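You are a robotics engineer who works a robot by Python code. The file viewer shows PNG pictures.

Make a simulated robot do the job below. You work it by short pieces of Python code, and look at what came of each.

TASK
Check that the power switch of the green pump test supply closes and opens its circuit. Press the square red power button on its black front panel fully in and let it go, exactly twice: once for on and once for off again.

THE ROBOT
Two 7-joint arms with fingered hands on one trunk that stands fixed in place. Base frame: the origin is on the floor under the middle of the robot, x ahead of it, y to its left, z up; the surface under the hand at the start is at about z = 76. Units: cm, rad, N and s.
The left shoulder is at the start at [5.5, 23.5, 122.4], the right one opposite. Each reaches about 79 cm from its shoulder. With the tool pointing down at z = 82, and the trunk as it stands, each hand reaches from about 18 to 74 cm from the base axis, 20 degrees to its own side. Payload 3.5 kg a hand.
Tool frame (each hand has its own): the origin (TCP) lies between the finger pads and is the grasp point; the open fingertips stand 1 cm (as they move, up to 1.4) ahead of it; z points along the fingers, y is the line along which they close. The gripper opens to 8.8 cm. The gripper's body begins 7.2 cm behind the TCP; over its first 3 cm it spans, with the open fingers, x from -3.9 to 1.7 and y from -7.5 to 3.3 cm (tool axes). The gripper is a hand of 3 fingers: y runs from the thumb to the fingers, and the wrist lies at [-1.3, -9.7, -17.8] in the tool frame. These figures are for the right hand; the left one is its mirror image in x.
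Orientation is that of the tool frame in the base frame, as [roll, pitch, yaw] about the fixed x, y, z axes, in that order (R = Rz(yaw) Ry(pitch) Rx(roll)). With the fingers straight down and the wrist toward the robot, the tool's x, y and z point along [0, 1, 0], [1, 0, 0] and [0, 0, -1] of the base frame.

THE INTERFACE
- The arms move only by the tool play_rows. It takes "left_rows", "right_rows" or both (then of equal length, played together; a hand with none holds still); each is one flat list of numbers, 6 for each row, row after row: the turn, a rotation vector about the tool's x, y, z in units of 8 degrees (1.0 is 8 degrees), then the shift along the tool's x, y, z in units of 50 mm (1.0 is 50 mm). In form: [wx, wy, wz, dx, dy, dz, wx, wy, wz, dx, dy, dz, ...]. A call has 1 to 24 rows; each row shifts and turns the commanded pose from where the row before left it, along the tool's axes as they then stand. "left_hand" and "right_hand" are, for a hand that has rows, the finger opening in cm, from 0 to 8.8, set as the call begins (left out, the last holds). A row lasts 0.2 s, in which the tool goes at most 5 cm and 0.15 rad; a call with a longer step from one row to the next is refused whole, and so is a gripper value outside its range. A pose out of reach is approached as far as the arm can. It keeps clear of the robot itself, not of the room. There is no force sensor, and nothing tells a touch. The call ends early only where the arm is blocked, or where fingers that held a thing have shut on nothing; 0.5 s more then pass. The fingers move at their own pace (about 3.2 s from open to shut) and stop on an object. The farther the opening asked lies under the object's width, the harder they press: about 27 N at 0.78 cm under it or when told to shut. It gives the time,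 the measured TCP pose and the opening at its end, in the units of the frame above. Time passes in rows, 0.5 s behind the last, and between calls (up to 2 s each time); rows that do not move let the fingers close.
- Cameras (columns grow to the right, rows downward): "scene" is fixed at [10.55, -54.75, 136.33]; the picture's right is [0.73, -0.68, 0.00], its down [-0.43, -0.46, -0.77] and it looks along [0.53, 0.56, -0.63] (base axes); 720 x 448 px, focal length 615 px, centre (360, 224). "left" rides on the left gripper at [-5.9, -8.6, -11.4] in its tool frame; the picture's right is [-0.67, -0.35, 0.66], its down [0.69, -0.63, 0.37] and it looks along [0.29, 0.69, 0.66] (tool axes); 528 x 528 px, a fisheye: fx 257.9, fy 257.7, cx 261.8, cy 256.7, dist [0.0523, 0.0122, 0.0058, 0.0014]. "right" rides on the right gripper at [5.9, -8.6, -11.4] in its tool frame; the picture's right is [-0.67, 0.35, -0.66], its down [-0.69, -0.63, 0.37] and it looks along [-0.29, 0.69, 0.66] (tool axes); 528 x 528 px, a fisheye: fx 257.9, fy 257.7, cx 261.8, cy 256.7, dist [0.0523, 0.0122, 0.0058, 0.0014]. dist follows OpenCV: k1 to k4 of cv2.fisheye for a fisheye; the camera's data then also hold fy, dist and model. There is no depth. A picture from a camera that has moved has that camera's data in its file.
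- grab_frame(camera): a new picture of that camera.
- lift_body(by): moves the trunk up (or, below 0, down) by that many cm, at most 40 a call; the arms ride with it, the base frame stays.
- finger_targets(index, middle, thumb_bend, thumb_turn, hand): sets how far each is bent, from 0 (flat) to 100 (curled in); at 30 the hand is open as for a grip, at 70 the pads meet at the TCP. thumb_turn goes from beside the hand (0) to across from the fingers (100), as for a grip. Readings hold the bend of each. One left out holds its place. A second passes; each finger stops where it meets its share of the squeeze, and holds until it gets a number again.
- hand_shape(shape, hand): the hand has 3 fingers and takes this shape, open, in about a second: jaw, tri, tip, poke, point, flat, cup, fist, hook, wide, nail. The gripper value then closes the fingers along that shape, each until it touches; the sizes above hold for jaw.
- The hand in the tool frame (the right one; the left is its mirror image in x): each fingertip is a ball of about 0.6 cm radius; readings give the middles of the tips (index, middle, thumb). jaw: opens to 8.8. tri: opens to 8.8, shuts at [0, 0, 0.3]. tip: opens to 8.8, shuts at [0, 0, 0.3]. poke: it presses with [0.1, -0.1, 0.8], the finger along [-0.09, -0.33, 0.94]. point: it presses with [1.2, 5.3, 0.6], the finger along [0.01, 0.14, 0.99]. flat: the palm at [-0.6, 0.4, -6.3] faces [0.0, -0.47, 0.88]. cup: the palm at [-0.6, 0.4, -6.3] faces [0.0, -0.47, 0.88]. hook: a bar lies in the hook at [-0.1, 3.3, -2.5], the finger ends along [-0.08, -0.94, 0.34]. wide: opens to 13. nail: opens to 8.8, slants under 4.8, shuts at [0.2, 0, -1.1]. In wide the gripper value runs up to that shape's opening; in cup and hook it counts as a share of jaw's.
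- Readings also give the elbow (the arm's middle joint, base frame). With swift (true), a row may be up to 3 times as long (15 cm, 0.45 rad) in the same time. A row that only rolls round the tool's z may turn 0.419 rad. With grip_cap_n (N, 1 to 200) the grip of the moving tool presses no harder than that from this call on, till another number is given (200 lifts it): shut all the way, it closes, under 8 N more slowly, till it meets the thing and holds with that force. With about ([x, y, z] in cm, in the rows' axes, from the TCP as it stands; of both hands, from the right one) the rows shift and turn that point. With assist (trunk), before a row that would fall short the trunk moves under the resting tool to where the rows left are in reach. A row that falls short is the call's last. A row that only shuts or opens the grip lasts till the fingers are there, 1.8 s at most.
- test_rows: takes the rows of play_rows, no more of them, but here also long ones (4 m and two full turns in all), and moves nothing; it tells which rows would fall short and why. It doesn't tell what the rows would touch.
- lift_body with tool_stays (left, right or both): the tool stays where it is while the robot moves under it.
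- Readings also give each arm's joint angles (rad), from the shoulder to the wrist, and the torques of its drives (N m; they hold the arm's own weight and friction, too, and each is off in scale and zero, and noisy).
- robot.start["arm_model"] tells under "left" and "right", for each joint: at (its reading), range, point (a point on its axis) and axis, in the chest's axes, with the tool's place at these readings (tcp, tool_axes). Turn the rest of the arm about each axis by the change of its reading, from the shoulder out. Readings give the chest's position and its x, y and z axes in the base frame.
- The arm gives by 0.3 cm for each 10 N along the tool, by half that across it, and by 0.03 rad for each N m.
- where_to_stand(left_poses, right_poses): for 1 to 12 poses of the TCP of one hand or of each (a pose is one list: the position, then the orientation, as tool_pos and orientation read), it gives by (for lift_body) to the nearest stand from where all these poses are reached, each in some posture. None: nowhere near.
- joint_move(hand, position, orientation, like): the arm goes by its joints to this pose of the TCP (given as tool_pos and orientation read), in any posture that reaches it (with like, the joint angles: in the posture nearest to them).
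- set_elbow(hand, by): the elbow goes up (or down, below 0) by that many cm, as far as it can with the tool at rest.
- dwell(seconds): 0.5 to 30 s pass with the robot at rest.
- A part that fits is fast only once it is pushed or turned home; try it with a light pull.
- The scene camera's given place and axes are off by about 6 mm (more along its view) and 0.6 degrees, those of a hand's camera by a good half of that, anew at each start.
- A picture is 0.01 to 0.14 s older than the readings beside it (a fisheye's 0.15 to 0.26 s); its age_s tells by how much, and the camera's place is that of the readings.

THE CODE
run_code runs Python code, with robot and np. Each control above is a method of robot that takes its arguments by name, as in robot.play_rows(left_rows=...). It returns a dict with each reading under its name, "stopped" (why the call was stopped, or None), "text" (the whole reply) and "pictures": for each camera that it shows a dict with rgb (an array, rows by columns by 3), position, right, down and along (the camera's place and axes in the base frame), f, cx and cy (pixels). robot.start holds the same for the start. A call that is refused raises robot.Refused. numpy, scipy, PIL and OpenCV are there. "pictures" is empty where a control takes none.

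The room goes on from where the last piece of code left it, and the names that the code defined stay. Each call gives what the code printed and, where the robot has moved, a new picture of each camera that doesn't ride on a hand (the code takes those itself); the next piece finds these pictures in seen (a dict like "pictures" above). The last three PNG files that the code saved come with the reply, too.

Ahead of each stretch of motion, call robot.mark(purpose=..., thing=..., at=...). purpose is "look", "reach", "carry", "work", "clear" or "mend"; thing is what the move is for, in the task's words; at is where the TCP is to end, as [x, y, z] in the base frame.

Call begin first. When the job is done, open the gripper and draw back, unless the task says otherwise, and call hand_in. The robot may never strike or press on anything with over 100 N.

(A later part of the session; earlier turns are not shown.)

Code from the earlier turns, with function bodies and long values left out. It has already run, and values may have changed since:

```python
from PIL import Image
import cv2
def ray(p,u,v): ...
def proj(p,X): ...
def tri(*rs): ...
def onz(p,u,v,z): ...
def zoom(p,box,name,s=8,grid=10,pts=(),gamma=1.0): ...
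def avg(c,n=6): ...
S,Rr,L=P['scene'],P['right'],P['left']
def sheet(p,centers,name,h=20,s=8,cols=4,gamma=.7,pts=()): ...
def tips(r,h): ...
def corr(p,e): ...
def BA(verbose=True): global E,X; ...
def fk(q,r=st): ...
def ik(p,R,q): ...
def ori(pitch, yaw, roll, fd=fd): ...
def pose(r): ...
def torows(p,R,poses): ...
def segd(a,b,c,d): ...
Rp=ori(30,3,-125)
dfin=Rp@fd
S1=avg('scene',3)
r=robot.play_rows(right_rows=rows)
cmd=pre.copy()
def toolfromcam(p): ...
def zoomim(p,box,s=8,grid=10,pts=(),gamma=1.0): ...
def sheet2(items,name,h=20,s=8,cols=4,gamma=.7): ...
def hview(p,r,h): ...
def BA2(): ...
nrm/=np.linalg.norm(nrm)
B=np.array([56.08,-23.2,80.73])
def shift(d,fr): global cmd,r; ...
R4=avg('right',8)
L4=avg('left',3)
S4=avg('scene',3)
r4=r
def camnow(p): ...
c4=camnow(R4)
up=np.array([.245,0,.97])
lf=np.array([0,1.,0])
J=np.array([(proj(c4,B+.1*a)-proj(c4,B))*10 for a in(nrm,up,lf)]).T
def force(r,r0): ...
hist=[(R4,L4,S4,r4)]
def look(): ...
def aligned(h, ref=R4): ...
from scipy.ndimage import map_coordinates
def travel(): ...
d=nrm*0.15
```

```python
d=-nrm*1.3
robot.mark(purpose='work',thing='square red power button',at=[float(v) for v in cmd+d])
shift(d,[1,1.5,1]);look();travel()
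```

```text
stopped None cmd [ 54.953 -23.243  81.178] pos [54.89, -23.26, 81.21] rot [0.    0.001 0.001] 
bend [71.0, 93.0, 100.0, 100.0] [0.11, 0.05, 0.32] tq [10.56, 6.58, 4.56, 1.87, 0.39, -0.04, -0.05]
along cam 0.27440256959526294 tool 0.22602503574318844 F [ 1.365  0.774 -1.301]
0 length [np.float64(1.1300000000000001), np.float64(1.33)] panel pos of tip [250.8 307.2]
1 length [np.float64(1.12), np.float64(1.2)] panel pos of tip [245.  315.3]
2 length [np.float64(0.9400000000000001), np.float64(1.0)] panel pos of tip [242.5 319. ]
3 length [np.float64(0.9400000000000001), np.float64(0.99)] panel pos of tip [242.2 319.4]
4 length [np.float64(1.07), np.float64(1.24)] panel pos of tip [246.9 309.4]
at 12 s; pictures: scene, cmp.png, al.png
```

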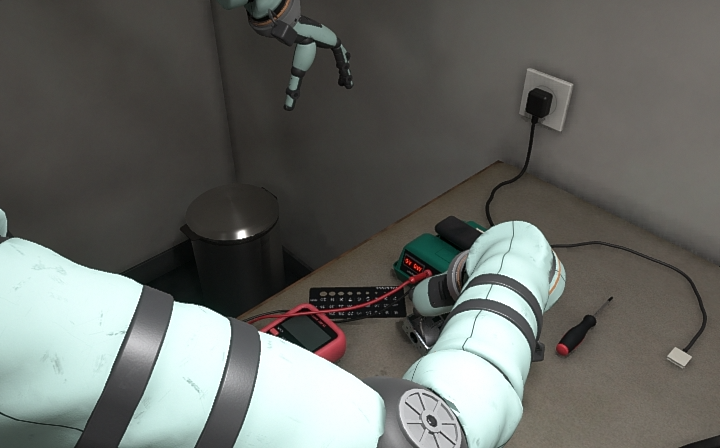

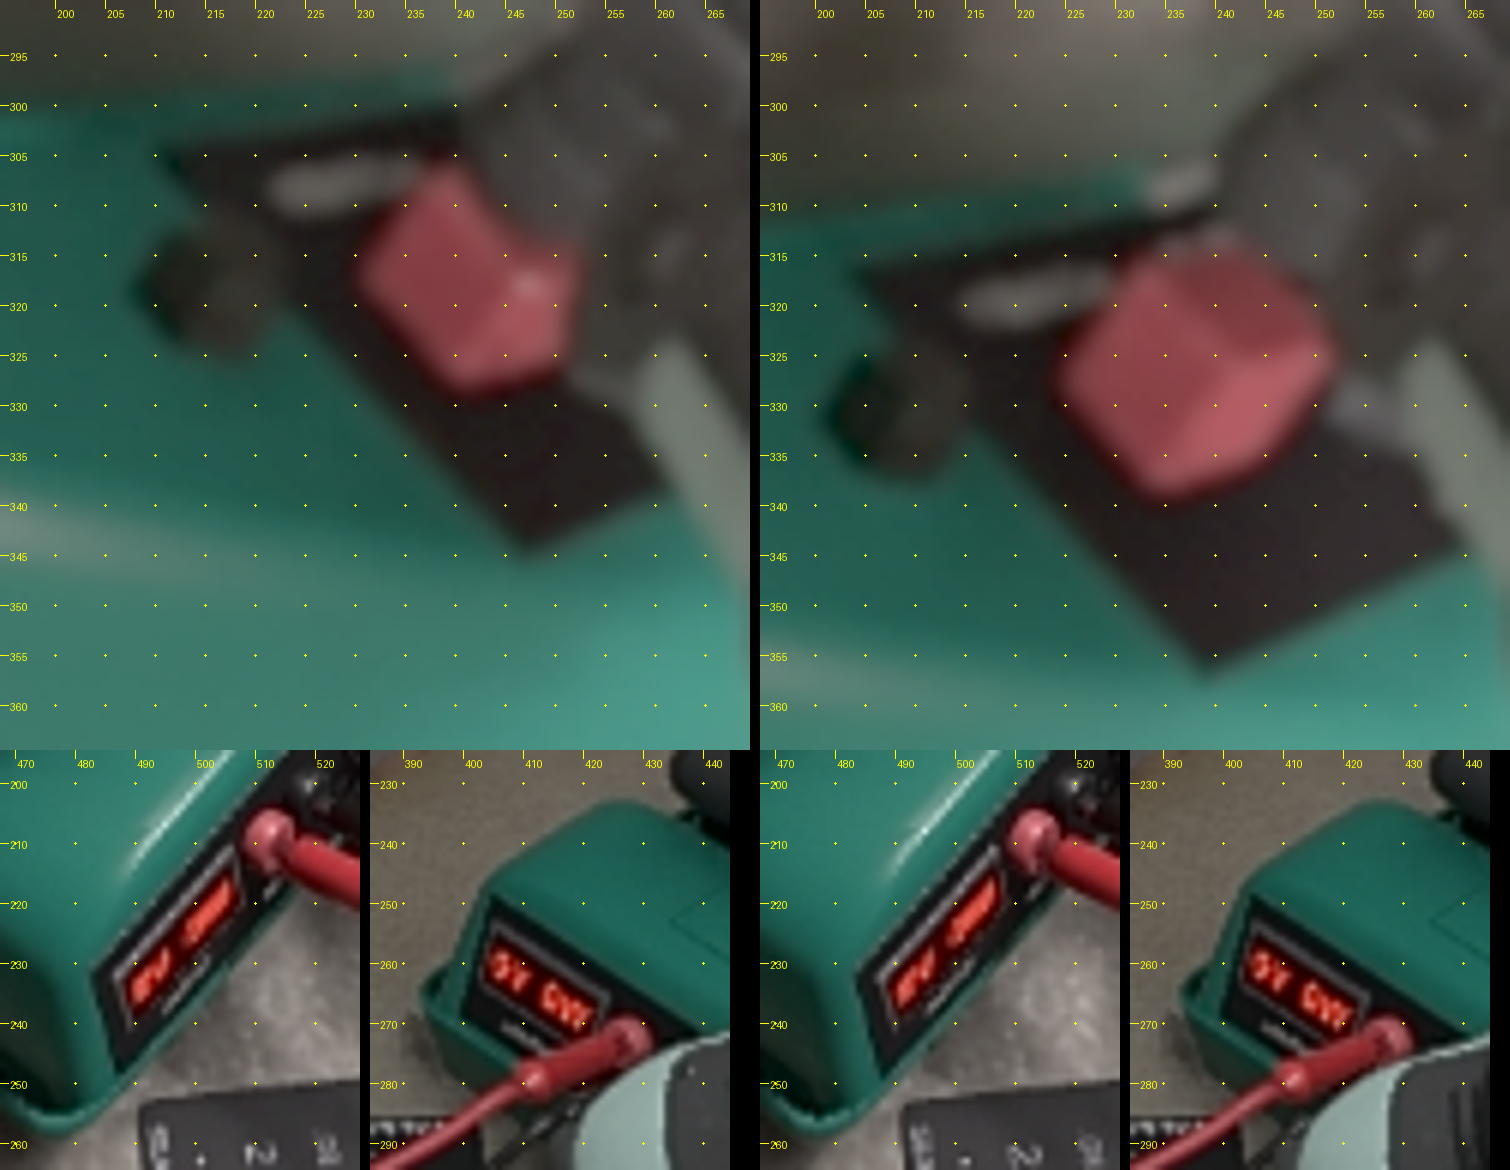

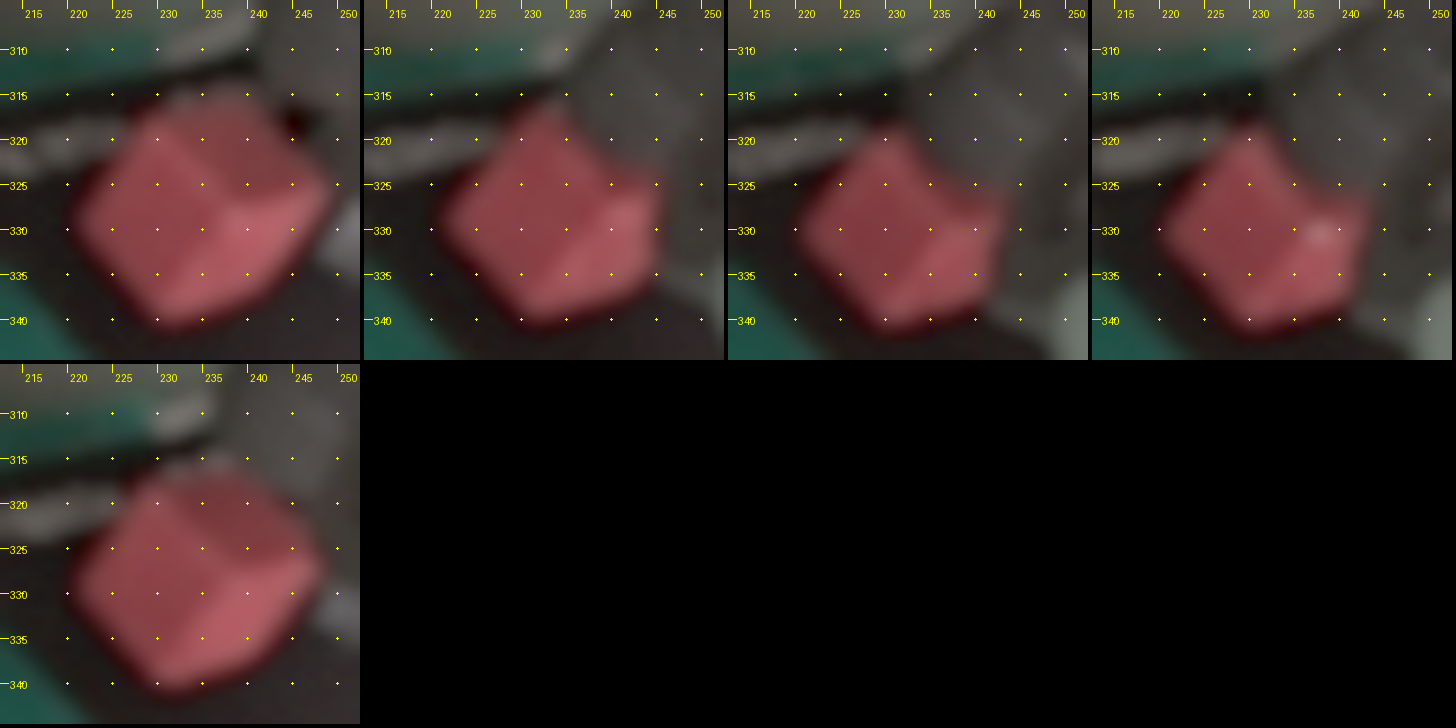

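```python
d=nrm*1.28-lf*0.05
robot.mark(purpose='work',thing='square red power button',at=[float(v) for v in cmd+d])
shift(d,[3.5,3.5,2.5,2,1.3]);look();travel()
```

```text
stopped None cmd [ 56.194 -23.29   80.864] pos [55.92, -23.09, 81.13] rot [-0.004  0.003 -0.002] 
bend [70.0, 93.0, 100.0, 100.0] [0.2, 0.16, 0.31] tq [13.27, 7.44, 5.96, 1.57, 0.09, 1.13, -0.24]
along cam 1.2370855071768958 tool 1.244592021210562 F [ 9.433  1.034 -2.269]
0 length [np.float64(1.1300000000000001), np.float64(1.33)] panel pos of tip [250.8 307.2]
1 length [np.float64(1.12), np.float64(1.2)] panel pos of tip [245.  315.3]
2 length [np.float64(0.9400000000000001), np.float64(1.0)] panel pos of tip [242.5 319. ]
3 length [np.float64(0.9400000000000001), np.float64(0.99)] panel pos of tip [242.2 319.4]
4 length [np.float64(1.07), np.float64(1.24)] panel pos of tip [246.9 309.4]
5 length [np.float64(1.0), np.float64(1.1)] panel pos of tip [242.3 318.6]
at 13 s; pictures: scene, cmp.png, al.png
```

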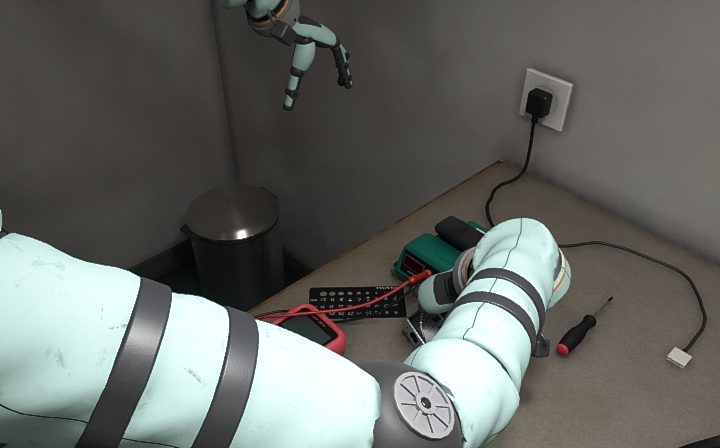

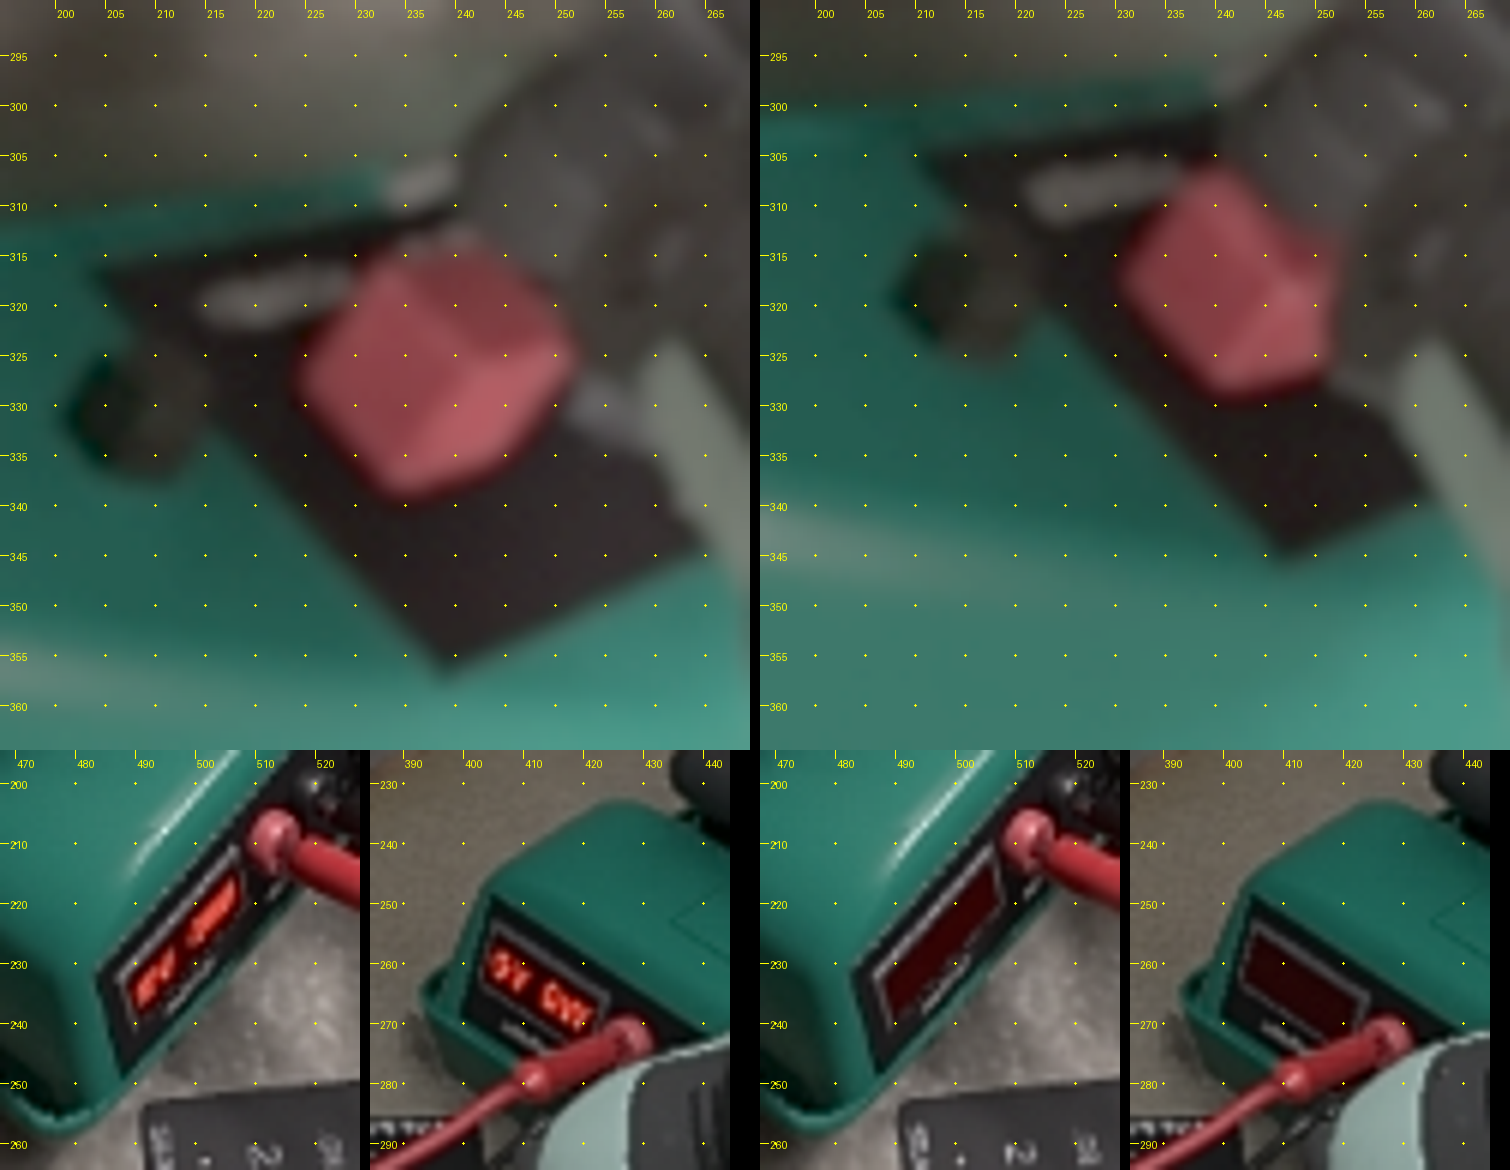

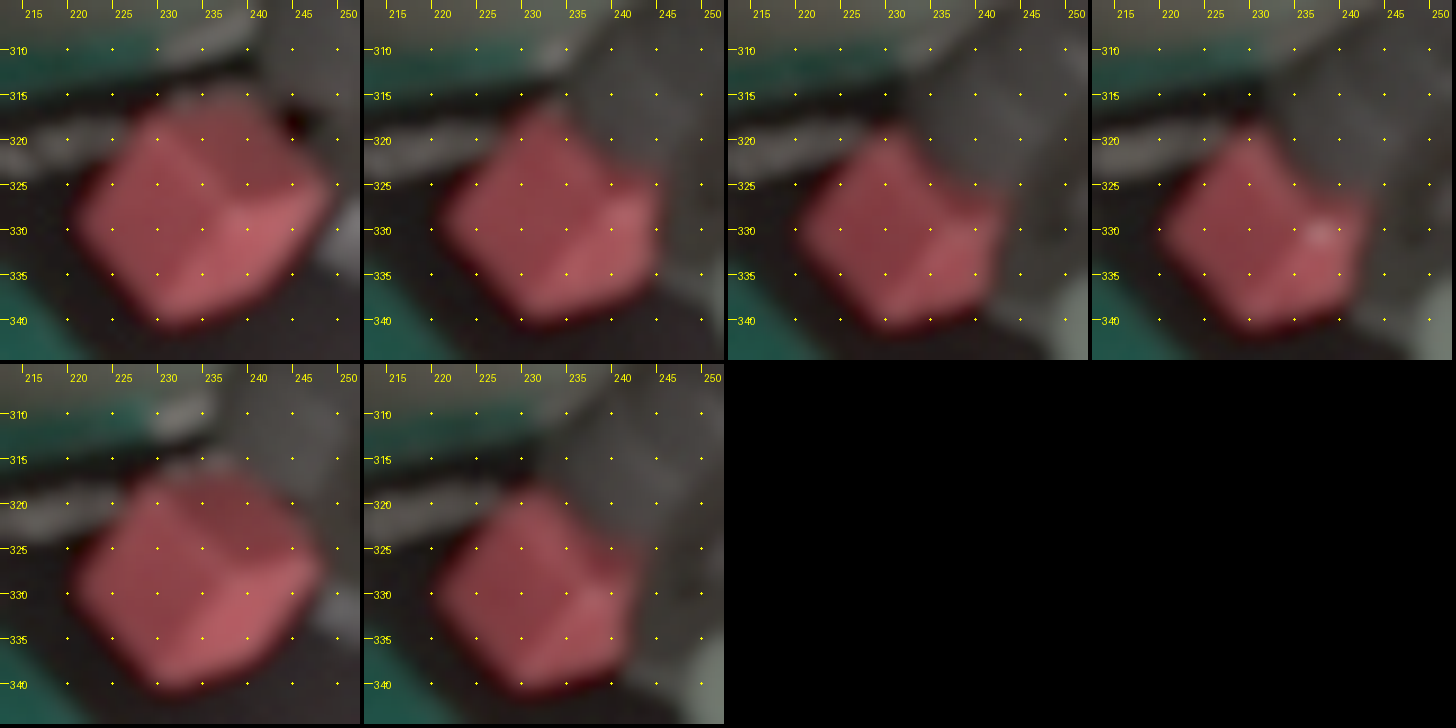

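```python
a=cmd-nrm*1.4;end=cmd+np.array([-13,-3,12.]);ct=a-dfin*6
pts=[cmd-nrm*.5,a]+[(1-s)**2*a+2*s*(1-s)*ct+s*s*end for s in(.13,.3,.48,.65,.8,.93,1)]
rows=torows(cmd,Rp,[(p,Rp) for p in pts])
t=robot.test_rows(right_rows=rows)['text'];print(t);assert t.startswith('every row')
robot.mark(purpose='clear',thing='square red power button',at=[float(v) for v in end])
r=robot.play_rows(right_rows=rows);print(r['stopped'],r['right_tool_pos']);cmd=end
assert r['stopped'] is None
r=robot.hand_shape(shape='jaw',hand='right');print(r['right_opening'],r['right_bend'])
```

```text
every row is in reach
right fingertips at the last pose, as now bent (base frame): [[43.2, -26.1, 92.6], [41.1, -26.9, 96.3], [40.9, -27.6, 95.1]]
None [43.27, -26.29, 92.88]
7.9 [31.0, 34.0, 37.0, 98.0]
at 16 s; pictures: scene
```

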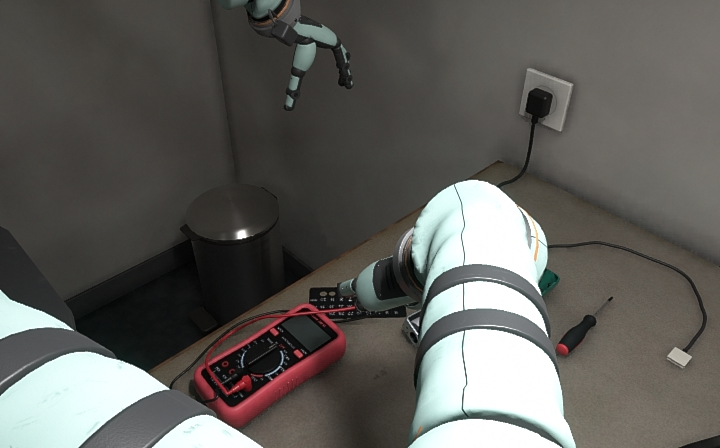

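```python
Sf,Rf,Lf=avg('scene'),avg('right'),avg('left',3)
o=Image.new('RGB',(1610,720))
o.paste(zoomim(S1,(375,205,575,385),4,20,gamma=.8),(0,0));o.paste(zoomim(Sf,(375,205,575,385),4,20,gamma=.8),(810,0));o.save('cmp.png')
o=Image.new('RGB',(1440,875))
o.paste(zoomim(L,(385,100,528,275),5,20,gamma=.8),(0,0));o.paste(zoomim(Lf,(385,100,528,275),5,20,gamma=.8),(725,0));o.save('l.png')
Image.fromarray((255*(Rf['rgb']/255)**.75).astype(np.uint8)).resize((1056,1056),Image.LANCZOS).rotate(135,Image.BICUBIC).save('r.png')
```

```text
at 16 s; pictures: cmp.png, l.png, r.png
```

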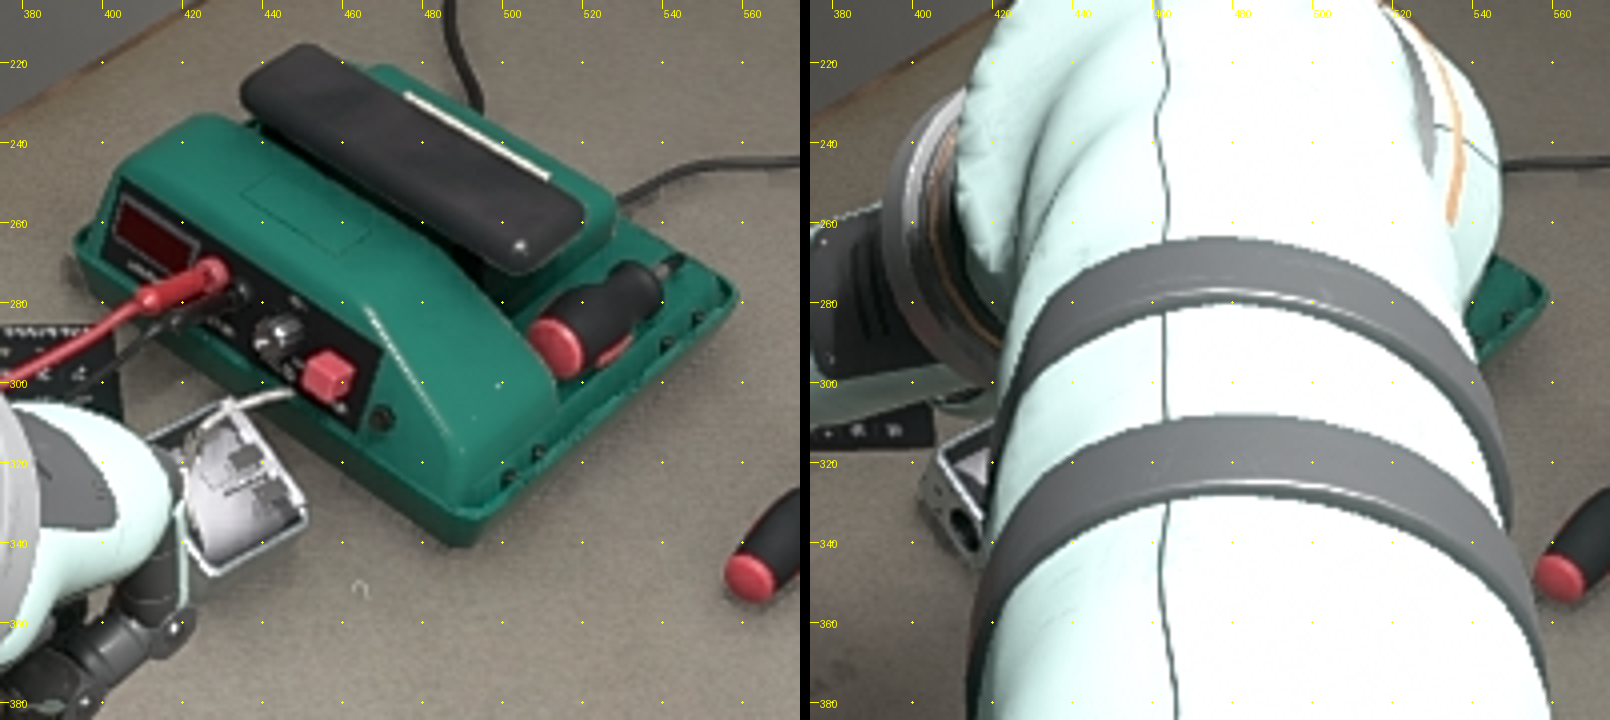

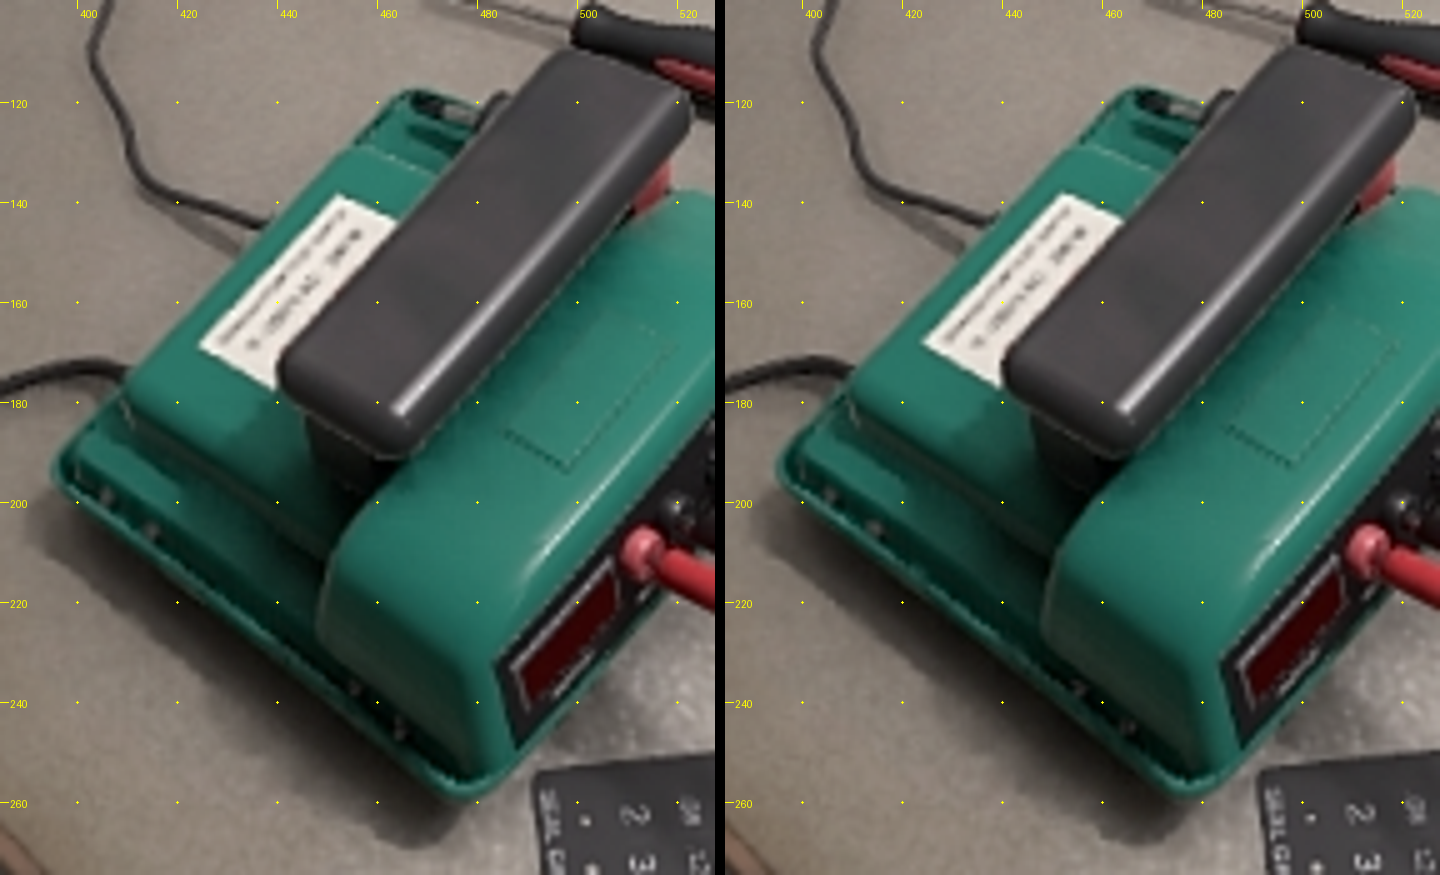

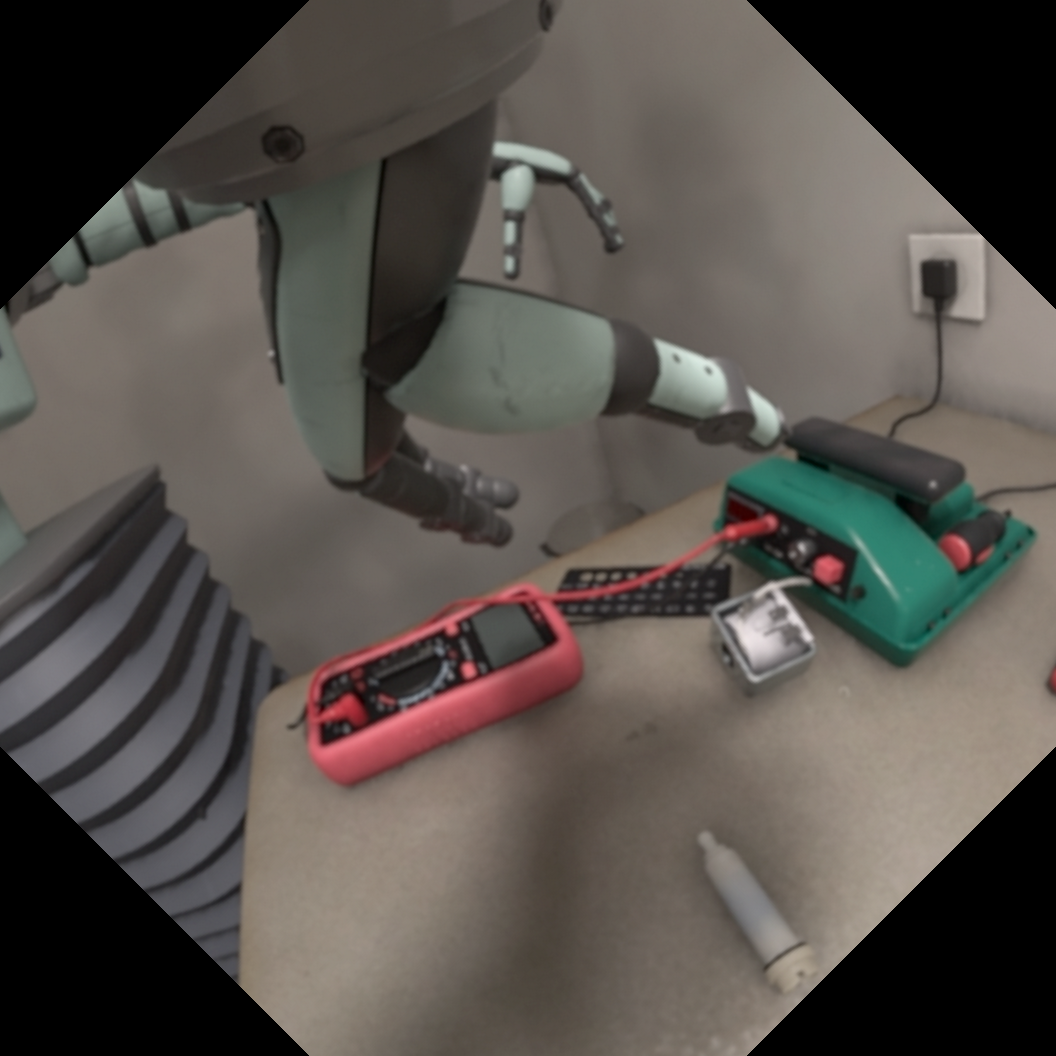

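Request:
hand_in()

```text
Handed in.
```

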